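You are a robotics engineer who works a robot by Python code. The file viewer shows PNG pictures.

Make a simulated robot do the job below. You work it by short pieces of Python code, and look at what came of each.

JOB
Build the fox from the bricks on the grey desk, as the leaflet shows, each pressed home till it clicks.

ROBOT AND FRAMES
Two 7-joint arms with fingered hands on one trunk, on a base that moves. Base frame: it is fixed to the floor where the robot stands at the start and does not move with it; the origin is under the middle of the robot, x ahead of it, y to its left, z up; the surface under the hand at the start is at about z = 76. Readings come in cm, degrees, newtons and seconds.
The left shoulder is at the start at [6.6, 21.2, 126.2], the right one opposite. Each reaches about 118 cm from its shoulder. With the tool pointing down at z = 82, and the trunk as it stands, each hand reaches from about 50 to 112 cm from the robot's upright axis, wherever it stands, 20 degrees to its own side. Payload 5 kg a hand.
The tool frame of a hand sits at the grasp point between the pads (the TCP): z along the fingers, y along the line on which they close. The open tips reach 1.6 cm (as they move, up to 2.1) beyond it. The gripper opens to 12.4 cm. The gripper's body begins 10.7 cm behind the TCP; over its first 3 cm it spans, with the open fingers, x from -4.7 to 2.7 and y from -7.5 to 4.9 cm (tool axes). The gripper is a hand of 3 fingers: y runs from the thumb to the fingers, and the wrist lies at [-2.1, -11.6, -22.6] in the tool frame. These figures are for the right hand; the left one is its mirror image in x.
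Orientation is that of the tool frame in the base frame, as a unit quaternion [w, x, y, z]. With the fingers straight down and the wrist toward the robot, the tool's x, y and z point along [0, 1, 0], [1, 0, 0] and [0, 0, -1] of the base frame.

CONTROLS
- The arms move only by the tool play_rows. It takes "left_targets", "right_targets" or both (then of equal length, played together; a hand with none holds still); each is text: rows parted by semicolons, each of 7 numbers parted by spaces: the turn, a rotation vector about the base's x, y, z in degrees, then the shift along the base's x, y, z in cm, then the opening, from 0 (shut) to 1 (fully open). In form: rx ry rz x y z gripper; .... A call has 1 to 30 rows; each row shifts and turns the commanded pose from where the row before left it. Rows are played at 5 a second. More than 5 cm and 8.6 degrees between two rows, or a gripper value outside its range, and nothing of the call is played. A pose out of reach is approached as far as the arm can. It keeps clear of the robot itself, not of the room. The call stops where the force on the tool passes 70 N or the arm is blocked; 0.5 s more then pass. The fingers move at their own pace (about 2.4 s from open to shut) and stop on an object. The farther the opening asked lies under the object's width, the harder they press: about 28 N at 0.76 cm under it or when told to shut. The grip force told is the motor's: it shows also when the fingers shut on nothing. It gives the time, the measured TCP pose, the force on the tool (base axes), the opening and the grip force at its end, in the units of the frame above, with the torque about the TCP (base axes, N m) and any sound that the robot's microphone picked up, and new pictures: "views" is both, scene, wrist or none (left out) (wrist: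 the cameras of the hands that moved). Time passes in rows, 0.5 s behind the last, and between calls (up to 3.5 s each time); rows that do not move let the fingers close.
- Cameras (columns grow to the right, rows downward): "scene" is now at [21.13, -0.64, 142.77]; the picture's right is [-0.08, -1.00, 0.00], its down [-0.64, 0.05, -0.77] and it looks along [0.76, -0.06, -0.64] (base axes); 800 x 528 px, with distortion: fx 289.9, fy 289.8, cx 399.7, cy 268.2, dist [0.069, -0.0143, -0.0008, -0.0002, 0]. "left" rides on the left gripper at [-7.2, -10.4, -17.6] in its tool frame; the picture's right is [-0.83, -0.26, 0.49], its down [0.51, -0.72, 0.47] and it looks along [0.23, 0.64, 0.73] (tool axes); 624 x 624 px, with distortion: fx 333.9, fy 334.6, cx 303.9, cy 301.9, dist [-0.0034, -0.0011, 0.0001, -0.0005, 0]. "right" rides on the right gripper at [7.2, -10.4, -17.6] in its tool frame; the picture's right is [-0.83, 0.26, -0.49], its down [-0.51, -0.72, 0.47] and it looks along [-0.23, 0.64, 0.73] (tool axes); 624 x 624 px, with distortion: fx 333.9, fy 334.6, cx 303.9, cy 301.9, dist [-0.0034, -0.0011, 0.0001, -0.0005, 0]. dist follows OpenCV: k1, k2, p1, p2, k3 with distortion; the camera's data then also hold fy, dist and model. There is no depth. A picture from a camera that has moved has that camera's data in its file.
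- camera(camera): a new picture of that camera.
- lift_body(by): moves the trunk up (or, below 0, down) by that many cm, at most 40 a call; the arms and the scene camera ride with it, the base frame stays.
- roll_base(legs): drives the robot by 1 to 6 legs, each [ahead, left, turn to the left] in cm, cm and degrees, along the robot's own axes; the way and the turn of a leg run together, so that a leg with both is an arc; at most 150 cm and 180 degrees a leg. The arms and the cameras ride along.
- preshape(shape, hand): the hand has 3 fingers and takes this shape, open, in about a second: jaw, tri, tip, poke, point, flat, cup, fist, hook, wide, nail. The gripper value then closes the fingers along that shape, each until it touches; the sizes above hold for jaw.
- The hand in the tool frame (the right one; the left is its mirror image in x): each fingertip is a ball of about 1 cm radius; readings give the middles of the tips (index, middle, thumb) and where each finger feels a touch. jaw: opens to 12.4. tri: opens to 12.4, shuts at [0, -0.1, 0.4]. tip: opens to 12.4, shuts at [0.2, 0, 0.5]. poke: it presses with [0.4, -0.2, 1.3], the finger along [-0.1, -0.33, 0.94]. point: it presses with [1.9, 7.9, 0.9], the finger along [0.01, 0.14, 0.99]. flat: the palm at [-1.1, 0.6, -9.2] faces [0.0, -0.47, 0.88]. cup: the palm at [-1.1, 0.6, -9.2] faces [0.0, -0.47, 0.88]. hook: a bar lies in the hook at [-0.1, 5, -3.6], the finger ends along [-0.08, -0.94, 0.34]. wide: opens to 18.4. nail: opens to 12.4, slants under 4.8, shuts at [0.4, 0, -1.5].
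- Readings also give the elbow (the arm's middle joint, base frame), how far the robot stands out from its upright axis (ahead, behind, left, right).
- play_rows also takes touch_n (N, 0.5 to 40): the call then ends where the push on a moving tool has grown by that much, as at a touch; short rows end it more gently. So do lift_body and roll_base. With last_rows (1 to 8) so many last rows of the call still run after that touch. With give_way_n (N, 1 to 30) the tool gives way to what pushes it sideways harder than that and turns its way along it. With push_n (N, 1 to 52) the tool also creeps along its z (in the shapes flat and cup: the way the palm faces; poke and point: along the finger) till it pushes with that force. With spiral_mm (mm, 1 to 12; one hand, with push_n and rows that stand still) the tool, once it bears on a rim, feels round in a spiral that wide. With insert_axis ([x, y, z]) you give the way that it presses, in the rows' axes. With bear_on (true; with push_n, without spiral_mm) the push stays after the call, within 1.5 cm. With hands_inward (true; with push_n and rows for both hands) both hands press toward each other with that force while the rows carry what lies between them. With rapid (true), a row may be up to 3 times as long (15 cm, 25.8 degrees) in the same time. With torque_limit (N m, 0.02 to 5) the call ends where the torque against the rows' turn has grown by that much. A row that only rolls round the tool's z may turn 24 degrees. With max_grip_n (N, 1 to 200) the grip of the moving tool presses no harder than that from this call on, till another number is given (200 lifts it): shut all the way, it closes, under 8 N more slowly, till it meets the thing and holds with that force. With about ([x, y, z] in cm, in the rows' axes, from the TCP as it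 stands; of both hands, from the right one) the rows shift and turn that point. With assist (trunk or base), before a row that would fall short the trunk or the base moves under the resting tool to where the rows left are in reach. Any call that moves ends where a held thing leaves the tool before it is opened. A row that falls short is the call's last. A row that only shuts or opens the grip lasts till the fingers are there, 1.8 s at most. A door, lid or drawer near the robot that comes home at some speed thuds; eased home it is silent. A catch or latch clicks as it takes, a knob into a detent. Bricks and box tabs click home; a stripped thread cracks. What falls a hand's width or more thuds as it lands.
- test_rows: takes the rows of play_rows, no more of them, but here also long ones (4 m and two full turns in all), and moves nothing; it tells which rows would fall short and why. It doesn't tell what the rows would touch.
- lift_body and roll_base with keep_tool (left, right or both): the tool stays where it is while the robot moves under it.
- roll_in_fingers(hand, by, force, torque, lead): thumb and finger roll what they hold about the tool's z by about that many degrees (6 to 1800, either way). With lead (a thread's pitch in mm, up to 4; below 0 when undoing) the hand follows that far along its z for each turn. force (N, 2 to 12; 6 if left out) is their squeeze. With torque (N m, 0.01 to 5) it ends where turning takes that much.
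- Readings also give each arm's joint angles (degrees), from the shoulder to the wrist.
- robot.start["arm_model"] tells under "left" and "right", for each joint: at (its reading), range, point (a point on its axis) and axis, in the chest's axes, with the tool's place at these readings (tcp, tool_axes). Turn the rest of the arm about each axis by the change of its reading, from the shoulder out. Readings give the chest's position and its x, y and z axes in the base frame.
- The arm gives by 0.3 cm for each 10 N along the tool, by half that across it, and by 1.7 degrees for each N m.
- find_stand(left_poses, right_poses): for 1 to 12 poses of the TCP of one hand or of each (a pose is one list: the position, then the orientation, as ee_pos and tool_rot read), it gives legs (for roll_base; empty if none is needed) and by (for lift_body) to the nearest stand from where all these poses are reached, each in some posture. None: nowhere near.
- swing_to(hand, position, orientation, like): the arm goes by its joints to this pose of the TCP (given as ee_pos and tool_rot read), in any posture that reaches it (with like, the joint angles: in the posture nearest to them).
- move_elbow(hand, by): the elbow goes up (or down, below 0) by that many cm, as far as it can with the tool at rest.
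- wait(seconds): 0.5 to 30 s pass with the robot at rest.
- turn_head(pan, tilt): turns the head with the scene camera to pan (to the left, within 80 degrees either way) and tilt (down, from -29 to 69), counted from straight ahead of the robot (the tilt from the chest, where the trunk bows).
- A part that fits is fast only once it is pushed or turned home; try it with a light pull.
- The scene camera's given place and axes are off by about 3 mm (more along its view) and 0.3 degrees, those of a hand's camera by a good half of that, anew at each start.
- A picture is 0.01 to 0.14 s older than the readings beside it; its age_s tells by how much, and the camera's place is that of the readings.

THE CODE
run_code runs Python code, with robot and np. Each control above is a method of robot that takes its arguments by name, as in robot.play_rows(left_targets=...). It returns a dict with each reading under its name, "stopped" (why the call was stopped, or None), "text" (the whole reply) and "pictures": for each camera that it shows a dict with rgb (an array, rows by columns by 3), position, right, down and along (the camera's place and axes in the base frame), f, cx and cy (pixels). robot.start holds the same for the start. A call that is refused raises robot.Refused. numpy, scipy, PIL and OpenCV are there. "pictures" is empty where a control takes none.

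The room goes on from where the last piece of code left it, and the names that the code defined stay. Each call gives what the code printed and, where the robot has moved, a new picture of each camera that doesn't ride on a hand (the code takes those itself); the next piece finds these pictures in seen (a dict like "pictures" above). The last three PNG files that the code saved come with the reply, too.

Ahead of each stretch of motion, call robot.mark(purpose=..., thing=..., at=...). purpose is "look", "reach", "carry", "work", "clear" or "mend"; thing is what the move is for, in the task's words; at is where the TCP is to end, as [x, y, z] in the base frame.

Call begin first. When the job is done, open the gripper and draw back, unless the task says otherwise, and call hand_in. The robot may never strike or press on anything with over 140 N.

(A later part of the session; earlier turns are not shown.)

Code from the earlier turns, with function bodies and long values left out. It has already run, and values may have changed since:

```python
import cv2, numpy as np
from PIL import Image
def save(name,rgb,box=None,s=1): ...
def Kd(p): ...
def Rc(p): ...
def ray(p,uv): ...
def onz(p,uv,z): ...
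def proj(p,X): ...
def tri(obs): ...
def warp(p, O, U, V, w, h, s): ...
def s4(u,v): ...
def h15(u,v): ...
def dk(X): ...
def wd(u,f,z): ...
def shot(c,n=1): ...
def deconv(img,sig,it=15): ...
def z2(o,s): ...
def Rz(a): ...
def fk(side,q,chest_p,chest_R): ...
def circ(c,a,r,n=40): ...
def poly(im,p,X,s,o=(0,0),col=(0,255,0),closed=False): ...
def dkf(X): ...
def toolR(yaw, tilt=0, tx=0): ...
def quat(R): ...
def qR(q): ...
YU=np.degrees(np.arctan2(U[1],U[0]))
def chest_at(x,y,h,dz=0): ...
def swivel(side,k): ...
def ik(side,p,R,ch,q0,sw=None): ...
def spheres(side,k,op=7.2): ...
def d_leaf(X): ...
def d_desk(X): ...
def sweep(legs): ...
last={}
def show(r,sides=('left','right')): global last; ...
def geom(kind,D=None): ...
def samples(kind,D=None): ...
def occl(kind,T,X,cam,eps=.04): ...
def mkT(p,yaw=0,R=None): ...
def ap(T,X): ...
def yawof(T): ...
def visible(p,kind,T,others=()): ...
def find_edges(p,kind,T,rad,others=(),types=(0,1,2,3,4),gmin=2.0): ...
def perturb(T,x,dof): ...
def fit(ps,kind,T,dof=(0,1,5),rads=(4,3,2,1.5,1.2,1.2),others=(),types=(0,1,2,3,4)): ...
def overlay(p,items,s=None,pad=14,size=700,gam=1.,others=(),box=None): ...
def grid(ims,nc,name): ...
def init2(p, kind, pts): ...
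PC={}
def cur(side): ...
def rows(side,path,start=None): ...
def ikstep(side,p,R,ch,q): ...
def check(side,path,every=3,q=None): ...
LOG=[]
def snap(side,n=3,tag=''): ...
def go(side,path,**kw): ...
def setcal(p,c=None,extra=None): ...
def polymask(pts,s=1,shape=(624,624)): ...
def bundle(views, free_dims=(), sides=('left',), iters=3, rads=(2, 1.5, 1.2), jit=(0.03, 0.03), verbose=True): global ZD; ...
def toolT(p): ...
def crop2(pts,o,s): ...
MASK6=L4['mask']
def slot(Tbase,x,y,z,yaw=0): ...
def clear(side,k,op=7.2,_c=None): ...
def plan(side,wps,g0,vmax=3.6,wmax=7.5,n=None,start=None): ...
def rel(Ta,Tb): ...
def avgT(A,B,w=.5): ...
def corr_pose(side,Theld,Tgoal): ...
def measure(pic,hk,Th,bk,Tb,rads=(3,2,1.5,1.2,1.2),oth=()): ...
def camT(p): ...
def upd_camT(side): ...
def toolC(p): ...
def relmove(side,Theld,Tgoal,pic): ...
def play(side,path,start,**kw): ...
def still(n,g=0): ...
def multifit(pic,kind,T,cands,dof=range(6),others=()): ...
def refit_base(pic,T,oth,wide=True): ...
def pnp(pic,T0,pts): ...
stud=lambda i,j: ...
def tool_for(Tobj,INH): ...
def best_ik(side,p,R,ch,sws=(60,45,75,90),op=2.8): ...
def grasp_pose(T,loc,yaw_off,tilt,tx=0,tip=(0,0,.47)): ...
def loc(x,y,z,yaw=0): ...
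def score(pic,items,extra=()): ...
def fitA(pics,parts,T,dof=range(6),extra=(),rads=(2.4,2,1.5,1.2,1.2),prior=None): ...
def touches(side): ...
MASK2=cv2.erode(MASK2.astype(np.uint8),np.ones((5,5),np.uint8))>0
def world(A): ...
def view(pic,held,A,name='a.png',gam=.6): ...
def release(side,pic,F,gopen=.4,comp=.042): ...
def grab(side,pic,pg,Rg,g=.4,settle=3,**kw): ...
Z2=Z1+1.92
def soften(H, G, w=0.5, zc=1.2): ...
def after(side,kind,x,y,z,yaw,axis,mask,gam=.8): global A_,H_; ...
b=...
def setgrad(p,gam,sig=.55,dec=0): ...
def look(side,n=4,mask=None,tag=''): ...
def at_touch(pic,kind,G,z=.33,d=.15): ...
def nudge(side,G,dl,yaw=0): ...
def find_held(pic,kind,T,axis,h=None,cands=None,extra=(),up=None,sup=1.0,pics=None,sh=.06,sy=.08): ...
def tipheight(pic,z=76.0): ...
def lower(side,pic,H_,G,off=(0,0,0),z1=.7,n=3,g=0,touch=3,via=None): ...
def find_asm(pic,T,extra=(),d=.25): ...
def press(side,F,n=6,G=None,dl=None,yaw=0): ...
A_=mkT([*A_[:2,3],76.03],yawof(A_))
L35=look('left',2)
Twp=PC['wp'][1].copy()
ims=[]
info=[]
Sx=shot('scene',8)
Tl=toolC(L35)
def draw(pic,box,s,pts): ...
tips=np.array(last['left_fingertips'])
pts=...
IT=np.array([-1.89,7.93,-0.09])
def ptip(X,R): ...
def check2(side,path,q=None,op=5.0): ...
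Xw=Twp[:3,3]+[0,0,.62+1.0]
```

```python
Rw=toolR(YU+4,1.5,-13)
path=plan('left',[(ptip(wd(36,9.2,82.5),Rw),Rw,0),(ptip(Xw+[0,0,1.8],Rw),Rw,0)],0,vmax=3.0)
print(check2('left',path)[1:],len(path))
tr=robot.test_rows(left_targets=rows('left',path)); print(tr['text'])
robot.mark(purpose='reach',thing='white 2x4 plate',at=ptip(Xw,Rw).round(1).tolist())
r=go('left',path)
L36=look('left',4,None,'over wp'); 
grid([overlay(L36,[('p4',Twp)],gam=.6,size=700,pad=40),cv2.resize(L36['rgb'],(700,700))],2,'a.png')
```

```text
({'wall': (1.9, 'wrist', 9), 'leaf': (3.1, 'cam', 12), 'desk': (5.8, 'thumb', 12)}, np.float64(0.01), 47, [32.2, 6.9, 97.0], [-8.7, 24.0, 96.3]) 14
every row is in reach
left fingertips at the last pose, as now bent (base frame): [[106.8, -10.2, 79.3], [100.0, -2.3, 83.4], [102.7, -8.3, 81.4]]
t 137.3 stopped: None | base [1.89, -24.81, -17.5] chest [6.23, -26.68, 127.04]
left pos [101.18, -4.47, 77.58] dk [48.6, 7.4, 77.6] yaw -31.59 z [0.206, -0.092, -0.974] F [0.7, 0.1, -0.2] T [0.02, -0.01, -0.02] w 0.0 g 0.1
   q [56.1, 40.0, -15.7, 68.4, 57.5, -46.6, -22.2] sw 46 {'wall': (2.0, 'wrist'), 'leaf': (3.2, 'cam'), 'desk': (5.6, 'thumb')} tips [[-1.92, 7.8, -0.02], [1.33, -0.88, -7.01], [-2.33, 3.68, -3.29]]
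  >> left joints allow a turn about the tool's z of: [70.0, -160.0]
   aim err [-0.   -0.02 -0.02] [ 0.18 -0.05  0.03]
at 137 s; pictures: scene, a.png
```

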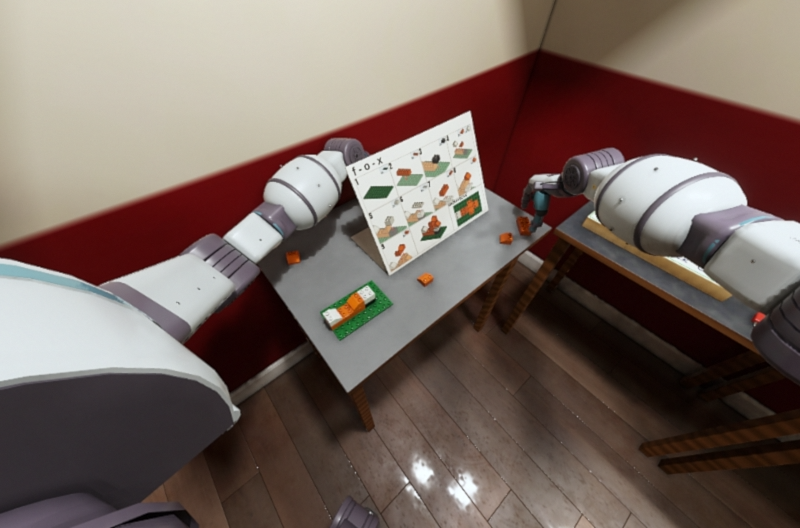

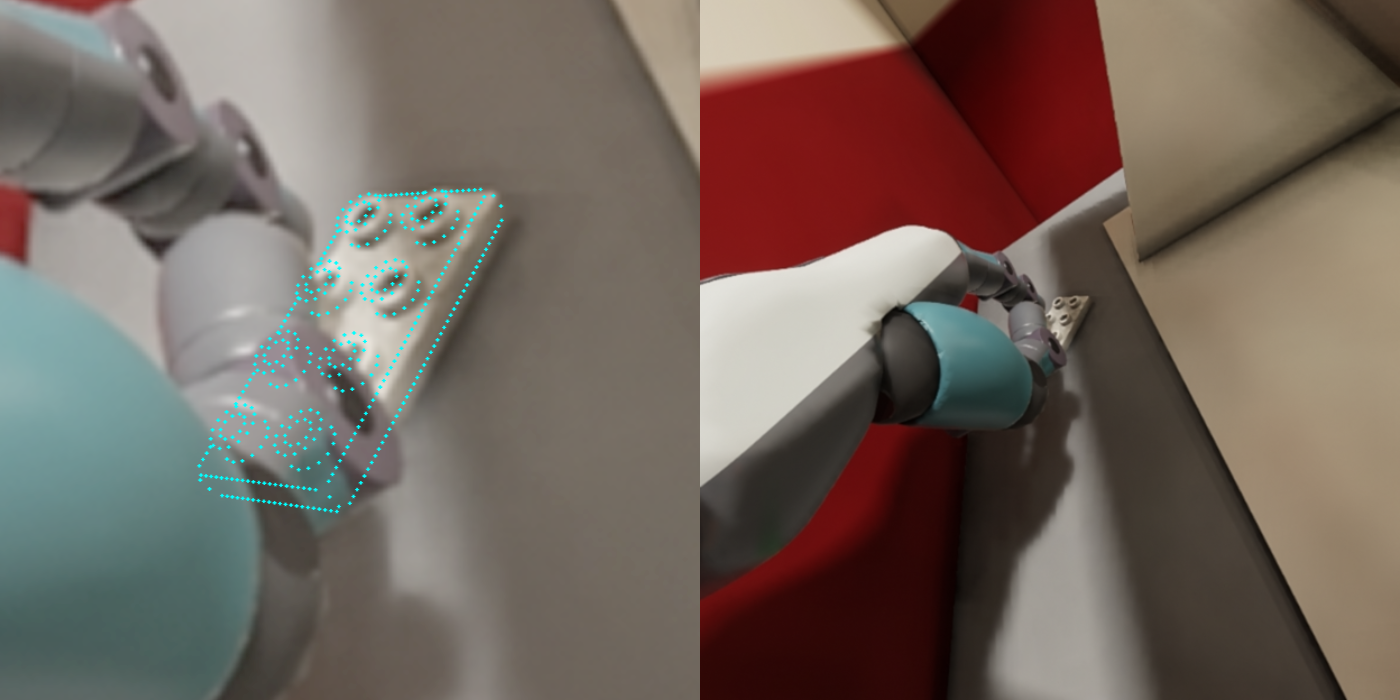

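```python
m=polymask([(0,200),(230,190),(290,240),(312,270),(322,285),(335,320),(310,390),(0,520)])
L36['mask']=m
b=multifit(L36,'p4',Twp,[np.r_[a,bb_,0,0,0,0] for a in(0,.15,-.15) for bb_ in(0,.15,-.15)],dof=(0,1,5))
print([(round(x[0],1),rel(Twp,x[1])) for x in b[:4]])
Twp1=b[0][1]
grid([overlay(L36,[('p4',Twp1)],gam=.6,size=700,pad=20)],1,'a.png')
Tl=toolC(L36); IT=L36['tips'][0].copy()
print(dk(Twp1[:3,3]), 'tip in plate frame',ap(np.linalg.inv(Twp1)@Tl,L36['tips']).round(2))
```

```text
Traceback (most recent call last):
  File "code91", line 1, in <module>
    m=polymask([(0,200),(230,190),(290,240),(312,270),(322,285),(335,320),(310,390),(0,520)])
  File "code18", line 12, in polymask
    for q in pts: cv2.fillPoly(m,[np.round(np.array(q)/s).astype(np.int32)],1)
                  ~~~~~~~~~~~~^^^^^^^^^^^^^^^^^^^^^^^^^^^^^^^^^^^^^^^^^^^^^^^^
cv2.error: OpenCV(4.12.0) /io/opencv/modules/imgproc/src/drawing.cpp:2426: error: (-215:Assertion failed) p.checkVector(2, CV_32S) > 0 in function 'fillPoly'
at 137 s; pictures: none, as the robot has not moved
```

```python
m=polymask([[(0,200),(230,190),(290,240),(311,270),(312,283),(322,296),(330,320),(310,390),(0,520)]])
L36['mask']=m
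b=multifit(L36,'p4',Twp,[np.r_[a,bb_,0,0,0,0] for a in(0,.15,-.15) for bb_ in(0,.15,-.15)],dof=(0,1,5))
print([(round(x[0],1),rel(Twp,x[1])) for x in b[:4]])
Twp1=b[0][1]
grid([overlay(L36,[('p4',Twp1)],gam=.6,size=700,pad=20)],1,'a.png')
Tl=toolC(L36); IT=L36['tips'][0].copy()
print(dk(Twp1[:3,3]), 'tip in plate frame',ap(np.linalg.inv(Twp1)@Tl,L36['tips']).round(2))
```

```text
[(93.8, (array([-0.069, -0.198,  0.   ]), array([ 0.  ,  0.  , -0.45]))), (93.6, (array([-0.069, -0.197,  0.   ]), array([ 0.  ,  0.  , -0.43]))), (93.3, (array([-0.07 , -0.195,  0.   ]), array([ 0.  ,  0.  , -0.44]))), (93.3, (array([-0.07 , -0.197,  0.   ]), array([ 0.  ,  0.  , -0.42])))]
[[56.3  8.8 76. ]] tip in plate frame [[ 0.08  0.05  3.21]
 [-9.29 -4.69  8.17]
 [-3.   -3.6   5.46]]
at 137 s; pictures: a.png
```

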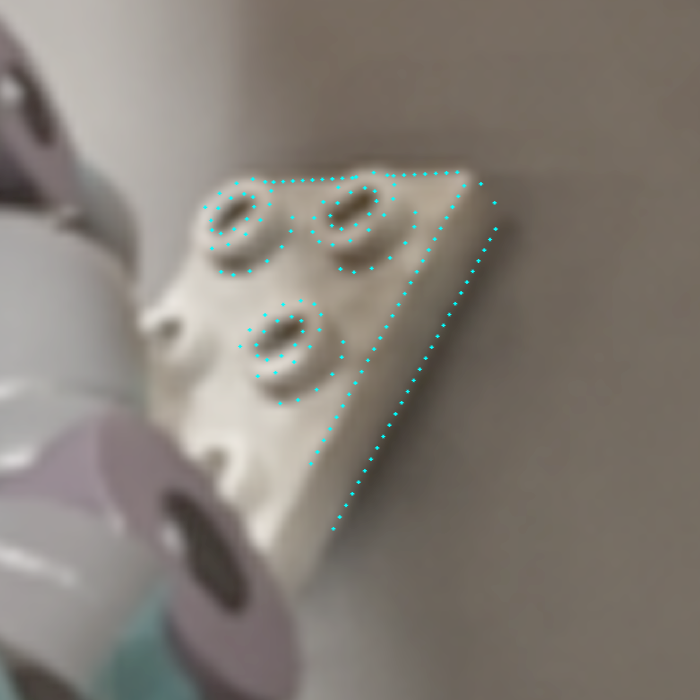

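```python
d=-Twp1[:3,:3]@[0.08,0.05,0]
txt=f'0 0 0 {d[0]:.2f} {d[1]:.2f} -0.55 0; 0 0 0 0 0 -0.45 0; '+'; '.join(['0 0 0 0 0 -0.18 0']*7)
r=robot.play_rows(left_targets=txt,touch_n=2.5); show(r,['left'])
L37=look('left',3,m,'on wp'); Tl=toolC(L37)
print('tip in plate frame',ap(np.linalg.inv(Twp1)@Tl,L37['tips']).round(2))
grid([overlay(L37,[('p4',Twp1)],gam=.6,size=700,pad=40)],1,'a.png')
```

```text
t 139.6 stopped: stopped in row 9 (left hand): the force on the tool changed by as much as was asked; the commanded pose now lies on the row's line, as far along as the tool got | base [1.9, -24.81, -17.6] chest [6.21, -26.69, 127.04]
left pos [101.14, -4.48, 75.68] dk [48.6, 7.4, 75.7] yaw -31.59 z [0.215, -0.1, -0.971] F [0.7, -1.8, 0.6] T [-0.05, -0.08, -0.04] w 0.0 g 0.1
   q [55.3, 39.3, -15.5, 67.1, 58.4, -44.6, -24.1] sw 46 {'wall': (2.0, 'wrist'), 'leaf': (2.5, 'cam'), 'desk': (3.8, 'thumb')} tips [[-1.92, 7.8, -0.02], [1.33, -0.88, -7.01], [-2.33, 3.68, -3.29]]
  >> left_touch: [[-1.67, 7.54, 0.61], -, -]
  >> left joints allow a turn about the tool's z of: [70.0, -160.0]
  >> stopped in row 9 (left hand): the force on the tool changed by as much as was asked; the commanded pose now lies on the row's line, as far along as the tool got
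tip in plate frame [[-0.05 -0.04  1.71]
 [-9.46 -4.82  6.55]
 [-3.15 -3.7   3.91]]
at 140 s; pictures: scene, a.png
```

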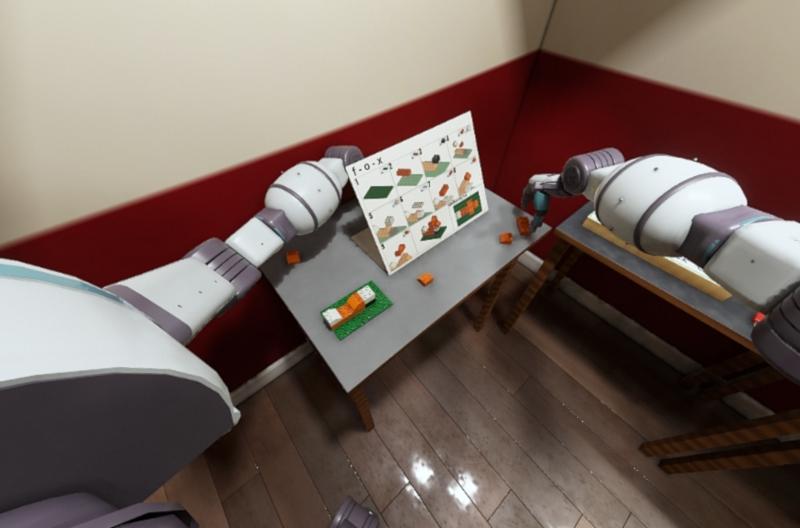

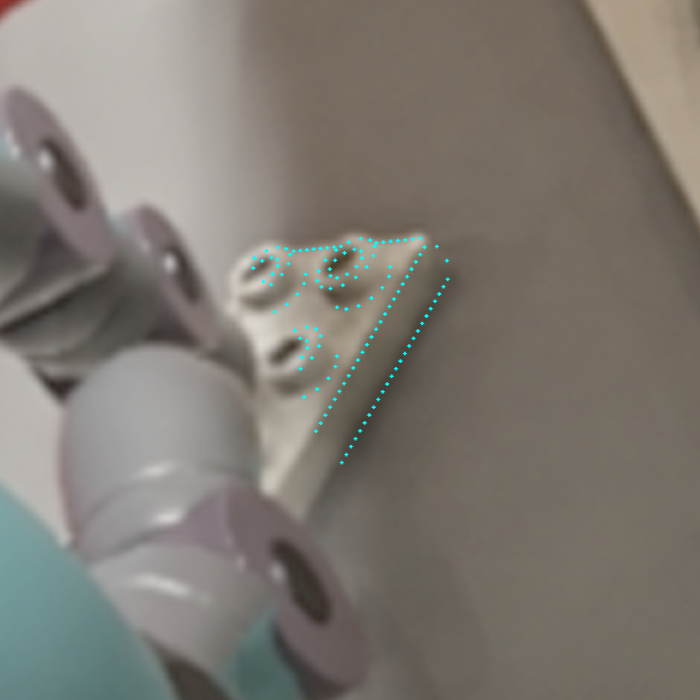

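```python
ch=(last['chest position'],last['chest axes'])
phi=yawof(A_)
G6=slot(A_,7,3,Z2,0)
for y in(phi-90,phi+90,phi):
    print('site',round(y),best_ik('left',G6[:3,3]+[0,0,1.5],toolR(y),ch))
for (u_,f_) in((18,16),(19,22),(16,22)):
    for y in(15,-10,-30,-60,-90,-110,-128):
        print((u_,f_),y,best_ik('left',wd(u_,f_,77.5),toolR(y),ch))
print([ (p_['tag'],p_['side'],p_['tips'][[0,2]].tolist()) for p_ in LOG if 'grip' in p_['tag']])
```

```text
site -128 60:j6=19,w13,l4 45:j6=6,w19,l4 75:j4=29,w8,l4 90:j4=29,w5,l4
site 52 60:Xj6=0,w9,l8 45:Xj6=0,w29,l8 75:Xj6=0,w7,l8 90:j6=4,w6,l8
site -38 60:j4=8,w19,l7 45:j4=8,w26,l7 75:j4=8,w12,l7 90:j4=8,w7,l7
(18, 16) 15 60:j4=26,w11,l8 45:j4=26,w11,l8 75:j4=26,w11,l8 90:j4=26,w7,l8
(18, 16) -10 60:j4=29,w12,l9 45:j4=29,w12,l9 75:j4=29,w12,l9 90:j4=29,w8,l9
(18, 16) -30 60:j4=33,w10,l8 45:j4=33,w10,l8 75:j4=33,w10,l8 90:j4=33,w8,l8
(18, 16) -60 60:j4=42,w4,l8 45:j6=34,w4,l8 75:j4=42,w4,l8 90:j4=42,w4,l8
(18, 16) -90 60:j6=31,w0,l7 45:j6=20,w0,l7 75:j6=42,w0,l7 90:j4=52,w0,l7
(18, 16) -110 60:j6=20,w-1,l7 45:j6=10,w-1,l7 75:j6=31,w-1,l7 90:j6=41,w-1,l7
(18, 16) -128 60:j6=11,w-0,l7 45:j6=0,w-0,l7 75:j6=21,w-0,l7 90:j6=31,w-0,l7
(19, 22) 15 60:j4=21,w17,l4 45:j4=21,w17,l4 75:j4=21,w11,l4 90:j4=21,w6,l4
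(19, 22) -10 60:j4=23,w18,l4 45:j4=23,w18,l4 75:j4=23,w12,l4 90:j4=23,w7,l4
(19, 22) -30 60:j4=27,w16,l4 45:j4=27,w16,l4 75:j4=27,w12,l4 90:j4=27,w8,l4
(19, 22) -60 60:j4=35,w10,l3 45:j4=35,w10,l3 75:j4=35,w10,l3 90:j4=35,w7,l3
(19, 22) -90 60:j6=34,w6,l3 45:j6=22,w6,l3 75:j4=44,w6,l3 90:j4=44,w6,l3
(19, 22) -110 60:j6=23,w5,l3 45:j6=12,w5,l3 75:j6=35,w5,l3 90:j6=46,w5,l3
(19, 22) -128 60:j6=14,w6,l3 45:j6=3,w6,l3 75:j6=25,w6,l3 90:j6=35,w5,l3
(16, 22) 15 60:j4=18,w17,l7 45:j4=18,w17,l7 75:j4=18,w12,l7 90:j4=18,w7,l7
(16, 22) -10 60:j4=21,w18,l6 45:j4=21,w18,l6 75:j4=21,w14,l6 90:j4=21,w9,l6
(16, 22) -30 60:j4=25,w16,l6 45:j4=25,w16,l6 75:j4=25,w14,l6 90:j4=25,w9,l6
(16, 22) -60 60:j4=33,w10,l6 45:j4=33,w10,l6 75:j4=33,w10,l6 90:j4=33,w8,l6
(16, 22) -90 60:j6=33,w6,l5 45:j6=21,w6,l5 75:j4=42,w6,l5 90:j4=42,w6,l5
(16, 22) -110 60:j6=22,w5,l6 45:j6=11,w5,l6 75:j6=34,w5,l6 90:j6=45,w5,l6
(16, 22) -128 60:j6=13,w6,l5 45:j6=2,w6,l5 75:j6=24,w6,l5 90:j6=35,w5,l5
[('grip body', 'left', [[0.02, 5.03, 0.5], [0.01, -5.97, 0.38]]), ('grip body', 'left', [[-0.03, 5.36, 0.47], [-0.02, -5.46, 0.38]]), ('grip black', 'left', [[-0.69, 2.1, 0.5], [0.03, -2.29, 0.36]]), ('regrip', 'left', [[-0.2, 2.1, 0.47], [-0.04, -2.37, 0.31]]), ('grip tail', 'left', [[-0.19, 2.32, 0.49], [-0.02, -2.25, 0.31]]), ('grip sC', 'right', [[0.29, 2.22, 0.5], [-0.11, -2.3, 0.27]]), ('grip w2', 'right', [[0.31, 1.92, 0.53], [-0.06, -2.5, 0.32]])]
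at 140 s; pictures: none, as the robot has not moved
```

```python
for (u_,f_) in((18,10),(20,10),(22,10),(24,9),(22,9)):
    for y in(15,0,-15):
        print((u_,f_),y,best_ik('left',wd(u_,f_,77.5),toolR(y),ch,sws=(60,75)),'|',best_ik('left',wd(u_,f_,82),toolR(y),ch,sws=(60,75)))
Tl=toolC(L37); st=(Tl[:3,3],Tl[:3,:3]); X0=ap(Tl,IT); z0=X0[2]; print(dk(X0))
Rw0=Tl[:3,:3]; Rw1=toolR(YU+4,1.5,-10)
path=plan('left',[(ptip(wd(40,9.0,z0),Rw0),Rw0,0),(ptip(wd(21,10,z0),Rw0),Rw0,0)],0,vmax=1.6,start=st)
print(len(path),check2('left',path))
print([round(ap(mkT(p_,R=R_),IT)[2],2) for p_,R_,g_ in path])
```

```text
(18, 10) 15 60:j4=32,w5,l6 75:j4=32,w5,l6 | 60:j4=29,w5,l7 75:j4=29,w5,l7
(18, 10) 0 60:j4=34,w5,l10 75:j4=34,w5,l10 | 60:j4=31,w5,l10 75:j4=31,w5,l10
(18, 10) -15 60:j4=37,w6,l12 75:j4=37,w6,l12 | 60:j4=34,w6,l11 75:j4=34,w6,l11
(20, 10) 15 60:j4=34,w5,l4 75:j4=34,w5,l4 | 60:j4=31,w5,l5 75:j4=31,w5,l5
(20, 10) 0 60:j4=36,w5,l8 75:j4=36,w5,l8 | 60:j4=33,w5,l8 75:j4=33,w5,l8
(20, 10) -15 60:j4=39,w6,l11 75:j4=39,w6,l11 | 60:j4=36,w6,l10 75:j4=36,w6,l10
(22, 10) 15 60:j4=36,w5,l2 75:j4=36,w5,l2 | 60:j4=33,w5,l3 75:j4=33,w5,l3
(22, 10) 0 60:j4=37,w5,l6 75:j4=37,w5,l6 | 60:j4=34,w5,l6 75:j4=34,w5,l6
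(22, 10) -15 60:j4=40,w6,l9 75:j4=40,w6,l9 | 60:j4=37,w6,l9 75:j4=37,w6,l9
(24, 9) 15 60:j4=39,w4,l1 75:j4=39,w4,l1 | 60:j4=36,w4,l0 75:j4=36,w4,l0
(24, 9) 0 60:j4=40,w4,l4 75:j4=40,w4,l4 | 60:j4=38,w4,l4 75:j4=38,w4,l4
(24, 9) -15 60:j4=43,w5,l7 75:j4=43,w5,l7 | 60:j4=40,w5,l7 75:j4=40,w5,l7
(22, 9) 15 60:j4=37,w4,l2 75:j4=37,w4,l2 | 60:j4=34,w4,l2 75:j4=34,w4,l2
(22, 9) 0 60:j4=39,w4,l6 75:j4=39,w4,l6 | 60:j4=36,w4,l6 75:j4=36,w4,l6
(22, 9) -15 60:j4=42,w5,l9 75:j4=42,w5,l9 | 60:j4=39,w5,l9 75:j4=39,w5,l9
[[56.2  8.9 77.7]]
25 (array([ -8.06419513,  55.12430317,  22.50726375, 103.70051159,
        76.35392244, -34.41927935, -25.58278112]), {'wall': (2.0, 'wrist', 0), 'leaf': (2.5, 'cam', 0), 'desk': (4.0, 'thumb', 0)}, np.float64(0.01), 76, [-3.3, 8.1, 95.2], [-43.7, 24.8, 102.4])
[np.float64(77.71), np.float64(77.71), np.float64(77.71), np.float64(77.71), np.float64(77.71), np.float64(77.71), np.float64(77.71), np.float64(77.71), np.float64(77.71), np.float64(77.71), np.float64(77.71), np.float64(77.71), np.float64(77.71), np.float64(77.71), np.float64(77.71), np.float64(77.71), np.float64(77.71), np.float64(77.71), np.float64(77.71), np.float64(77.71), np.float64(77.71), np.float64(77.71), np.float64(77.71), np.float64(77.71), np.float64(77.71)]
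at 140 s; pictures: none, as the robot has not moved
```

```python
path=plan('left',[(ptip(wd(38,9.0,z0),Rw0),Rw0,0),(ptip(wd(19.5,10.5,z0),Rw0),Rw0,0)],0,vmax=1.7,start=st)
path=[(st[0],st[1],0)]*3+path
print(len(path))
robot.mark(purpose='work',thing='white 2x4 plate (slide it out from behind the leaflet)',at=path[-1][0].round(1).tolist())
r=play('left',path,st,push_n=4,insert_axis=[0,0,-1])
L38=look('left',4,m,'wp out'); Tl2=toolC(L38)
Tg=Tl2@np.linalg.inv(Tl)@Twp1; Tg=mkT([Tg[0,3],Tg[1,3],76.0],yawof(Tg))
print(dk(Tg[:3,3]),yawof(Tg),'tip z',ap(Tl2,L38['tips'])[:,2])
Sx=shot('scene',4)
grid([overlay(L38,[('p4',Tg)],gam=.8,size=700,pad=40),overlay(Sx,[('p4',Tg)],gam=.8,size=700,pad=30)],2,'a.png')
```

```text
27
t 145.5 stopped: None | base [1.9, -24.81, -17.5] chest [6.2, -26.7, 127.04]
left pos [70.26, 15.28, 75.85] dk [12.0, 9.1, 75.8] yaw -31.48 z [0.212, -0.097, -0.972] F [1.3, -1.2, 3.5] T [-0.22, -0.2, 0.05] w 0.0 g 0.0
   q [-10.6, 54.4, 24.3, 104.9, 76.6, -34.2, -26.0] sw 77 {'wall': (3.6, 'wrist'), 'leaf': (18.5, 'hand'), 'desk': (3.9, 'thumb')} tips [[-1.92, 7.8, -0.02], [1.33, -0.88, -7.01], [-2.33, 3.68, -3.29]]
  >> left_touch: [[-1.77, 7.29, 0.4], -, -]
  >> left joints allow a turn about the tool's z of: [170.0, -290.0]
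[[19.8 10.4 76. ]] -75.17280692971715 tip z [77.5778098  82.43042111 79.78533139]
at 145 s; pictures: scene, a.png
```

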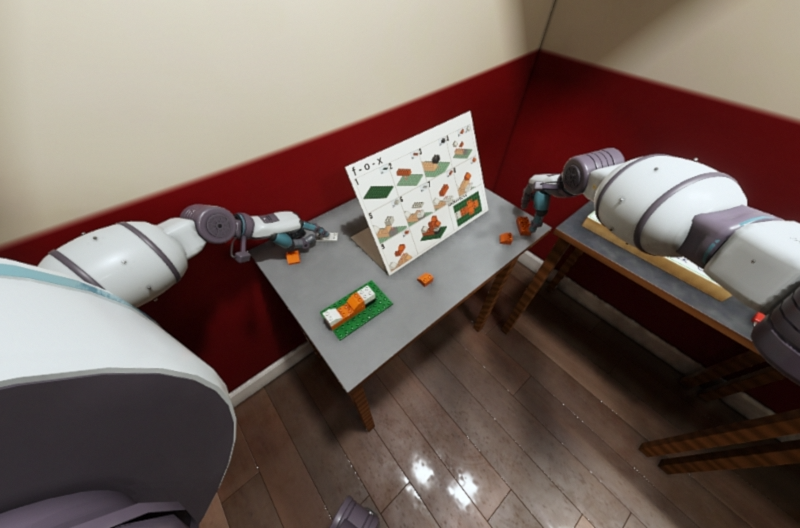

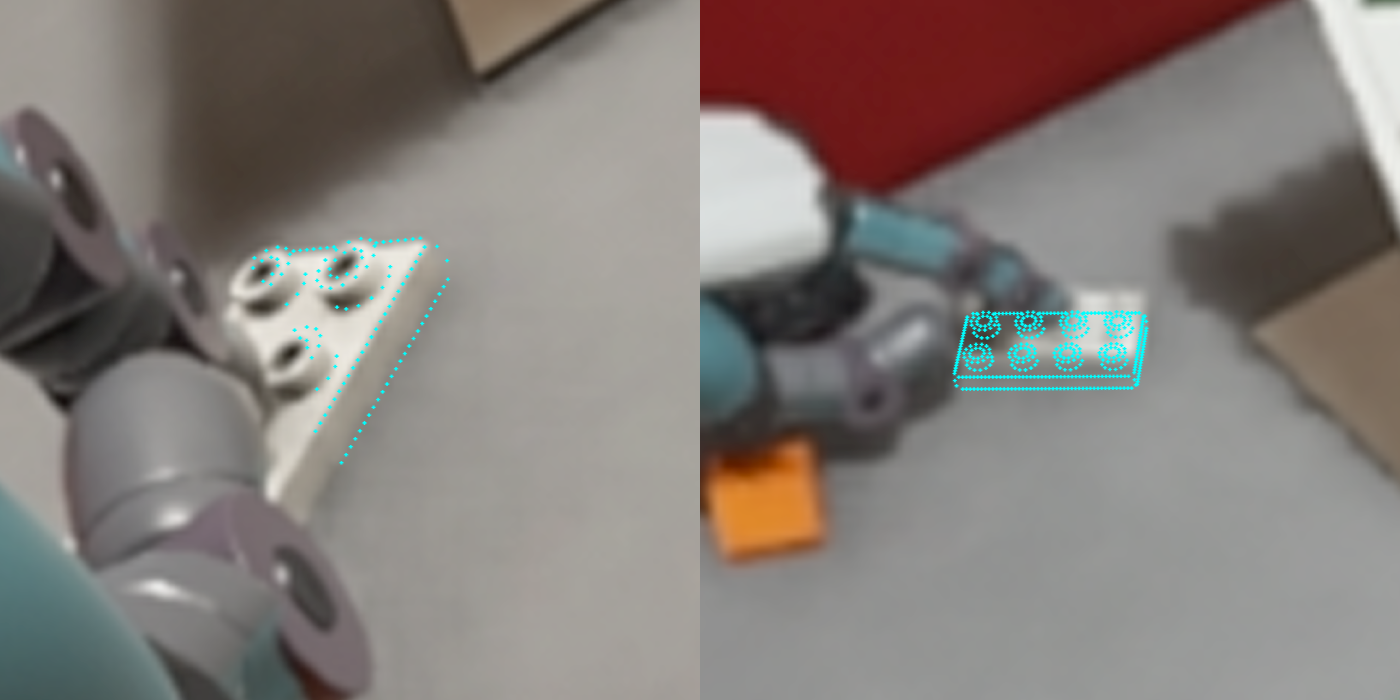

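```python
b=multifit(L38,'p4',Tg,[np.r_[a,bb_,0,0,0,0] for a in(0,.15,-.15) for bb_ in(0,.15,-.15)],dof=(0,1,5))
print([(round(x[0],1),rel(Tg,x[1])) for x in b[:2]])
Twp2=b[0][1]@mkT([0,0,0],180); PC['wp'][1]=Twp2; print(dk(Twp2[:3,3]),yawof(Twp2))
print([ (p_['tag'],p_['side'],p_['tips'][[0,2]].tolist()) for p_ in LOG if 'hover' in p_['tag']])
pg,Rg=grasp_pose(Twp2,(-0.5,0,1.08),-90,0)
st=(Tl2[:3,3]-[0,0,.12],Tl2[:3,:3])
path=plan('left',[(st[0]+[0,0,2.0],st[1],0),(pg+[0,0,3.2],Rg,0)],0,start=st)
q_=check('left',path,every=2)
print([ (dk(ap(mkT(p_,R=R_),IT))[0].tolist()) for p_,R_,g_ in path])
robot.mark(purpose='reach',thing='white 2x4 plate',at=pg.round(1).tolist())
r=play('left',path,st)
r=robot.preshape(shape='tip',hand='left'); show(r,['left'])
L39=look('left',4,MASK6,'hover wp')
grid([overlay(L39,[('p4',Twp2)],gam=.8,size=700,pad=40),cv2.resize(L39['rgb'],(700,700))],2,'a.png')
```

```text
[(69.5, (array([-0.084,  0.01 ,  0.   ]), array([0.  , 0.  , 0.19]))), (69.5, (array([-0.084,  0.01 ,  0.   ]), array([0.  , 0.  , 0.19])))]
[[19.7 10.3 76. ]] 105.02103810792349
[('hover body', 'left', [[-0.14, 7.1, 0.29], [0.03, -7.2, 0.08]]), ('hover plate', 'left', [[0.02, 5.03, 0.5], [0.01, -5.97, 0.38]]), ('hover black', 'left', [[-0.1, 3.43, 0.49], [-0.03, -3.52, 0.35]]), ('hover tail', 'left', [[0.06, 3.35, 0.46], [0.09, -3.63, 0.43]]), ('hover sC', 'right', [[0.12, 3.25, 0.49], [0.02, -3.61, 0.31]]), ('hover w2', 'right', [[0.14, 3.54, 0.46], [0.03, -3.6, 0.37]]), ('hover b4', 'right', [[0.02, 5.05, 0.52], [0.0, -5.14, 0.29]])]
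   0 [12.0, 9.0, 76.9] err 0.0 sw 77 [-11.0, 55.0, 26.0, 106.0, 77.0, -35.0, -25.0] {'wall': (3.6, 'wrist'), 'leaf': (18.1, 'hand'), 'desk': (5.0, 'thumb')}
   2 [12.5, 9.1, 79.1] err 0.0 sw 73 [-10.0, 54.0, 27.0, 111.0, 58.0, -41.0, -0.0] {'wall': (5.7, 'knuck'), 'leaf': (16.7, 'hand'), 'desk': (7.3, 'knuck')}
   4 [14.5, 9.5, 80.2] err 0.0 sw 65 [-1.0, 51.0, 23.0, 114.0, 41.0, -55.0, 22.0] {'wall': (5.2, 'knuck'), 'leaf': (14.5, 'hand'), 'desk': (8.1, 'knuck')}
   6 [18.0, 10.2, 80.7] err 0.0 sw 59 [11.0, 50.0, 14.0, 114.0, 29.0, -70.0, 38.0] {'wall': (5.2, 'knuck'), 'leaf': (8.5, 'cam'), 'desk': (8.3, 'knuck')}
   8 [20.1, 10.7, 80.8] err 0.0 sw 55 [18.0, 48.0, 9.0, 113.0, 25.0, -77.0, 44.0] {'wall': (5.3, 'knuck'), 'leaf': (4.5, 'cam'), 'desk': (8.3, 'knuck')}
  worst {'wall': (3.6, 'wrist', 0), 'leaf': (4.5, 'cam', 8), 'desk': (5.0, 'thumb', 0)} rows 9
[[19.7, 10.4, 78.7], [19.9, 9.9, 79.9], [20.4, 9.0, 80.5], [21.2, 8.1, 80.9], [22.2, 7.4, 81.1], [23.5, 6.8, 81.1], [24.9, 6.3, 81.0], [26.2, 6.0, 80.8], [26.6, 5.9, 80.8]]
t 147.8 stopped: None | base [1.89, -24.81, -17.5] chest [6.2, -26.66, 127.04]
left pos [75.92, 9.26, 80.71] dk [20.1, 10.7, 80.7] yaw 15.21 z [-0.004, 0.001, -1.0] F [0.1, 0.4, 0.2] T [-0.02, -0.01, 0.03] w 11.91 g 0.1
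   q [18.3, 47.1, 9.3, 112.9, 24.7, -78.3, 43.2] sw 54 {'wall': (3.7, 'knuck'), 'leaf': (4.5, 'cam'), 'desk': (8.1, 'knuck')} tips [[-1.86, 7.64, 0.0], [1.33, -0.88, -7.01], [-2.33, 3.68, -3.29]]
  >> left joints allow a turn about the tool's z of: [220.0, -60.0]
t 148.7 stopped: None | base [1.89, -24.81, -17.5] chest [6.22, -26.67, 127.04]
left pos [75.94, 9.28, 80.68] dk [20.1, 10.7, 80.7] yaw 15.11 z [-0.004, 0.001, -1.0] F [-0.4, -0.3, 0.7] T [0.03, 0.0, -0.02] w 11.49 g 0.0
   q [18.2, 47.2, 9.3, 112.9, 24.7, -78.2, 43.1] sw 54 {'wall': (3.8, 'knuck'), 'leaf': (4.6, 'cam'), 'desk': (8.1, 'knuck')} tips [[-0.04, 6.79, 0.36], [1.3, -0.52, -5.75], [-0.29, -6.28, 0.49]]
at 153 s; pictures: scene, a.png
```

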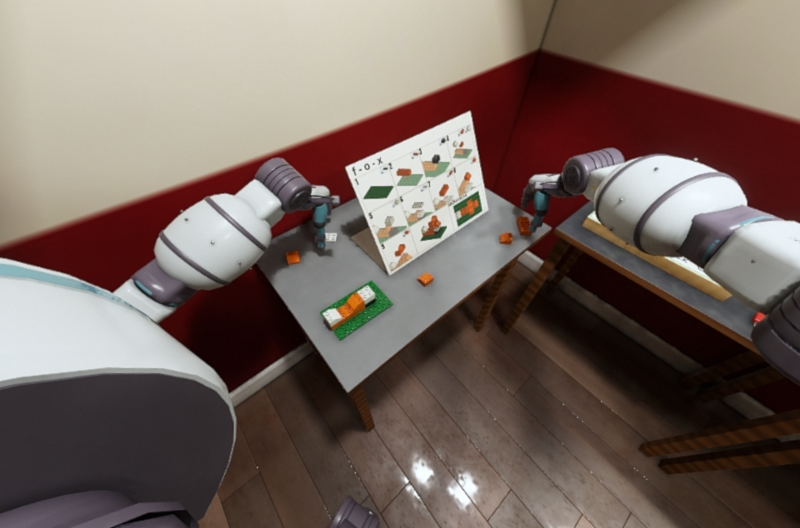

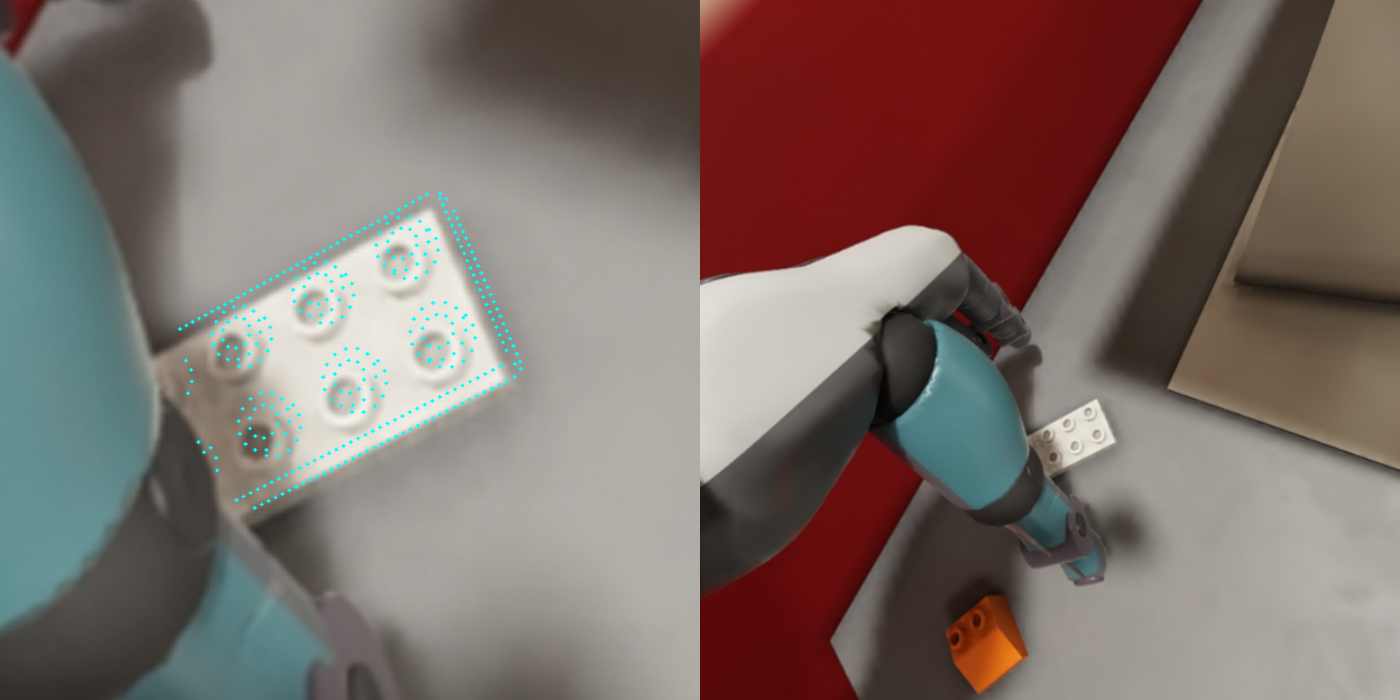

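```python
L39['mask']=polymask([[(0,200),(230,190),(300,280),(300,312),(262,320),(293,385),(300,400),(308,425),(345,445),(368,490),(355,530),(280,520),(0,540)]])
b=multifit(L39,'p4',Twp2,[np.r_[a,bb_,0,0,0,0] for a in(0,.2,-.2) for bb_ in(0,.2,-.2)],dof=(0,1,5))
print([(round(x[0],1),rel(Twp2,x[1])) for x in b[:3]])
Twp3=b[0][1]
b2=multifit(L39,'p4',Twp3,[np.zeros(6)],dof=(0,1,2,5)); print(round(b2[0][0],1),rel(Twp3,b2[0][1]),b2[0][2])
grid([overlay(L39,[('p4',Twp3)],gam=1.3,size=700,pad=20),overlay(L39,[('p4',b2[0][1])],gam=1.3,size=700,pad=20)],2,'a.png')
Tl=toolC(L39); print(ap(np.linalg.inv(Twp3),Tl[:3,3]), rel(mkT(cur('left')[0],R=cur('left')[1]),Tl))
```

```text
[(180.5, (array([0.191, 0.252, 0.   ]), array([ 0.  ,  0.  , -0.08]))), (180.0, (array([0.192, 0.252, 0.   ]), array([ 0.  ,  0.  , -0.09]))), (93.1, (array([-0.168,  0.25 ,  0.   ]), array([ 0. ,  0. , -0.1])))]
184.7 (array([ 0.018, -0.028, -0.061]), array([ 0.  ,  0.  , -0.01])) (270, 0.31)
[-0.64741276 -0.14389234  4.74800098] (array([ 0.046, -0.084, -0.068]), array([ 0.08,  0.14, -0.01]))
at 153 s; pictures: a.png
```

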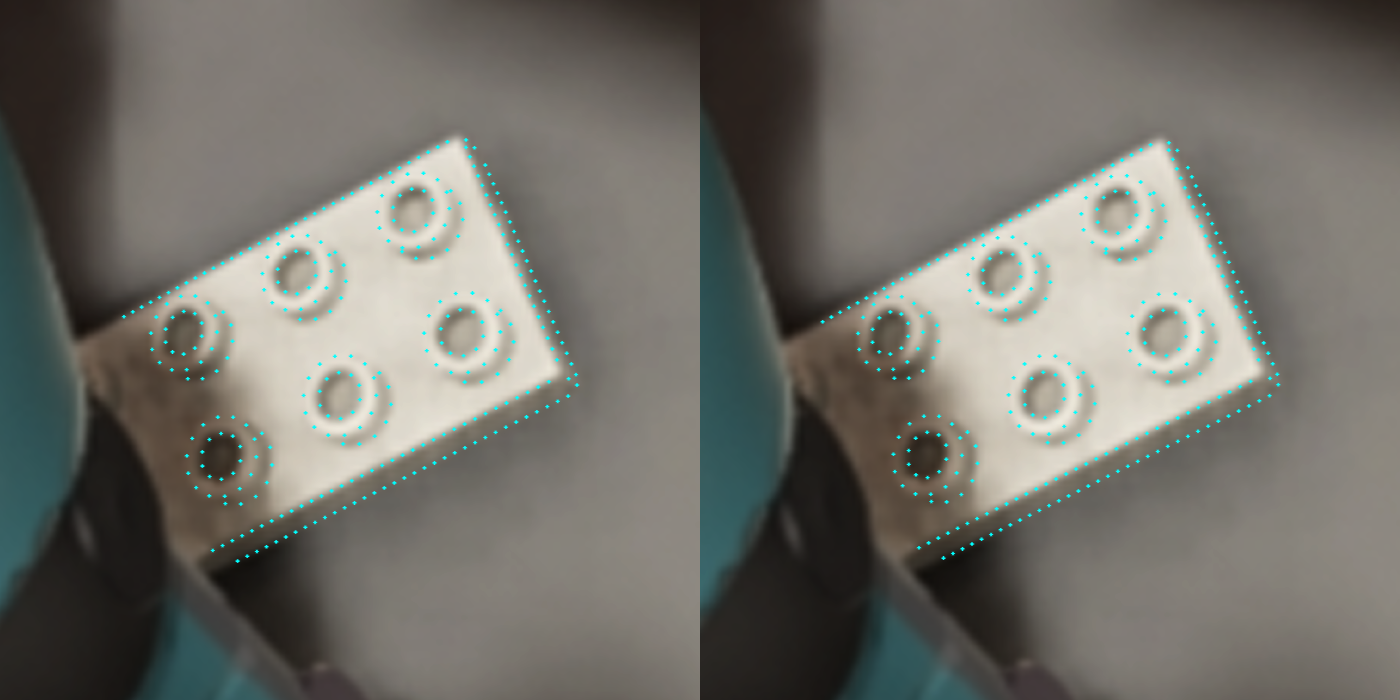

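```python
Twp3=b2[0][1]; Twp3[2,3]=76.0; PC['wp'][1]=Twp3
pg,Rg=grasp_pose(Twp3,(-0.5,0,1.08),-90,0,tip=(-0.05,-0.05,.47))
st=(Tl[:3,3],Tl[:3,:3])
path=plan('left',[(pg+[0,0,.45],Rg,.35)],.35,start=st,n=8)
gs=np.linspace(.85,.35,7).tolist()+[.35]
path=[(p_,R_,max(.35,g_-.1)) for (p_,R_,_),g_ in zip(path,gs)]+[(pg+[0,0,z_],Rg,.35) for z_ in np.arange(.35,-.4,-.1)]
r=play('left',path,st,touch_n=2)
L40=look('left',4,MASK2,'down wp'); Tl=toolC(L40)
print('tips in plate',ap(np.linalg.inv(Twp3)@Tl,L40['tips'][[0,2]]).round(2), 'tcp z',Tl[2,3]-76)
grid([overlay(L40,[('p4',Twp3)],gam=1.,size=800,pad=30)],1,'a.png')
```

```text
t 157.9 stopped: stopped in row 14 (left hand): the force on the tool changed by as much as was asked; the commanded pose now lies on the row's line, as far along as the tool got | base [1.9, -24.81, -17.5] chest [6.22, -26.68, 127.04]
left pos [75.73, 9.57, 77.69] dk [19.7, 10.6, 77.7] yaw 14.54 z [-0.003, -0.008, -1.0] F [-0.9, -0.8, 0.6] T [0.03, -0.01, 0.0] w 4.6 g 0.1
   q [16.9, 45.8, 8.8, 110.8, 23.7, -74.5, 42.3] sw 54 {'wall': (5.0, 'knuck'), 'leaf': (4.8, 'cam'), 'desk': (5.0, 'knuck')} tips [[-0.1, 3.05, 0.47], [1.32, -0.38, -5.61], [-0.05, -3.28, 0.24]]
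  >> left joints allow a turn about the tool's z of: [220.0, -210.0]
  >> stopped in row 14 (left hand): the force on the tool changed by as much as was asked; the commanded pose now lies on the row's line, as far along as the tool got
tips in plate [[-0.62 -3.1   1.25]
 [-0.54  3.23  1.5 ]] tcp z 1.7285016978830612
at 158 s; pictures: scene, a.png
```

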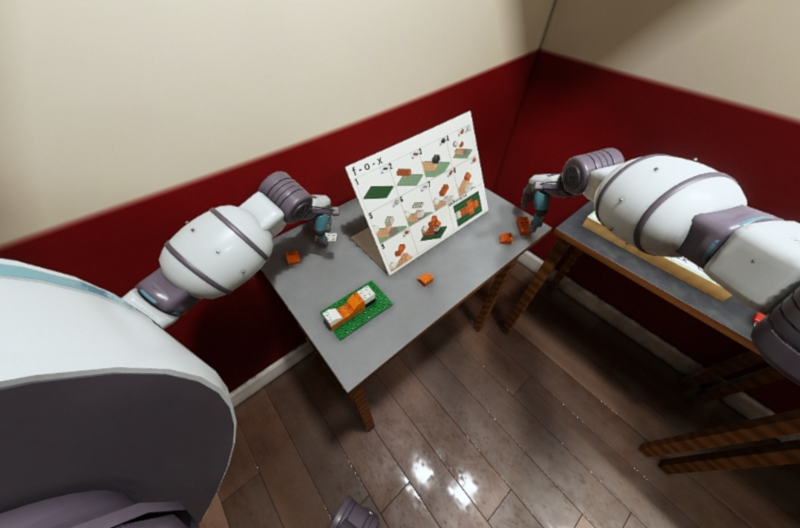

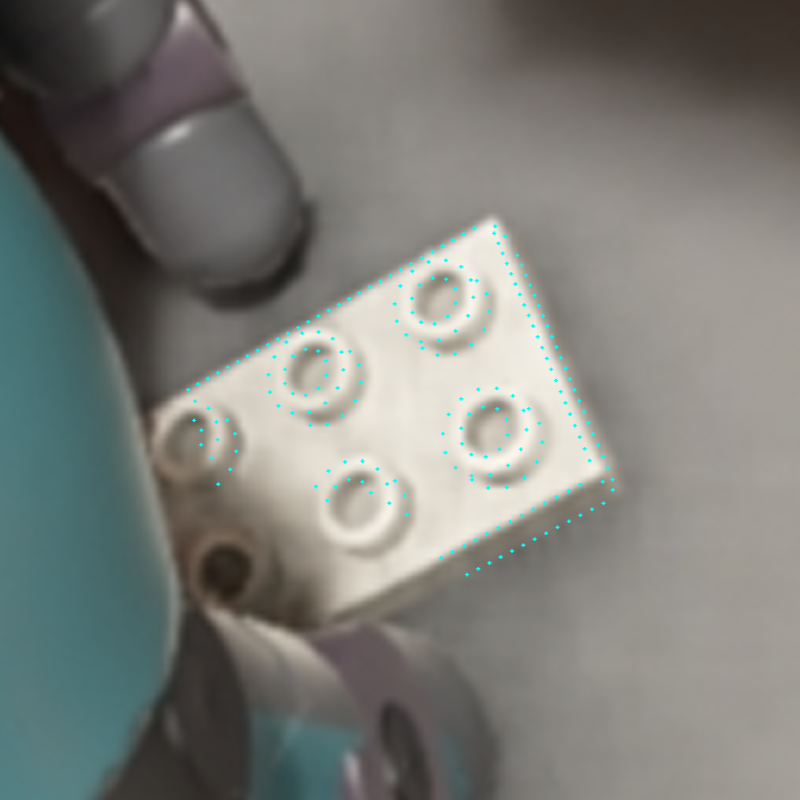

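```python
b=multifit(L40,'p4',Twp3,[np.zeros(6),np.r_[0,.1,0,0,0,2]],dof=(0,1,2,5)); print([(round(x[0],1),rel(Twp3,x[1]),x[2]) for x in b])
r=robot.play_rows(left_targets=still(4,.35)+'; '+still(4,0),push_n=2.5,insert_axis=[0,0,-1],max_grip_n=16); show(r,['left'])
L41=look('left',4,MASK2,'grip wp'); Tl=toolC(L41)
b=multifit(L41,'p4',Twp3,[np.r_[a,bb_,0,0,0,c_] for a in(0,) for bb_ in(0,.15,-.15) for c_ in(0,3,-3)],dof=(0,1,2,5)); print([(round(x[0],1),rel(Twp3,x[1]),x[2]) for x in b[:3]])
Tw4=b[0][1]
print('tips in plate',ap(np.linalg.inv(Tw4)@Tl,L41['tips'][[0,2]]).round(2), 'tcp z',Tl[2,3]-76)
grid([overlay(L41,[('p4',Tw4)],gam=1.,size=800,pad=30)],1,'a.png')
```

```text
[(128.9, (array([-0.084, -0.012, -0.041]), array([0.  , 0.  , 0.03])), (191, 0.35)), (128.3, (array([-0.085, -0.01 , -0.038]), array([0.  , 0.  , 0.03])), (192, 0.35))]
t 160.7 stopped: None | base [1.89, -24.81, -17.5] chest [6.19, -26.68, 127.04]
left pos [75.71, 9.46, 77.8] dk [19.8, 10.7, 77.8] yaw 14.54 z [-0.003, -0.008, -1.0] F [0.3, 0.8, 3.4] T [-0.02, -0.03, 0.04] w 1.83 g 5.1
   q [16.9, 45.8, 8.9, 110.9, 23.7, -74.6, 42.4] sw 54 {'wall': (5.5, 'knuck'), 'leaf': (4.8, 'cam'), 'desk': (5.2, 'knuck')} tips [[-0.15, 1.85, 0.44], [1.28, -0.38, -6.13], [0.02, -2.05, 0.28]]
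  >> left_mean force: [0.55, 0.38, 3.06]
  >> left_touch: [[-0.31, 1.18, 0.95], -, [-0.23, -1.56, 0.91]]
  >> right_mean force: [-0.02, 0.1, -0.09]
  >> left joints allow a turn about the tool's z of: [220.0, -210.0]
[(118.1, (array([ 0.004,  0.173, -0.115]), array([ 0.  ,  0.  , -0.74])), (173, 0.31)), (116.8, (array([ 0.004,  0.173, -0.114]), array([ 0.  ,  0.  , -0.77])), (175, 0.32)), (80.5, (array([ 0.524, -0.871, -1.796]), array([ 0.  ,  0.  , -0.79])), (159, 0.53))]
tips in plate [[-0.57 -2.05  1.45]
 [-0.42  1.85  1.62]] tcp z 1.780313493269034
at 161 s; pictures: scene, a.png
```

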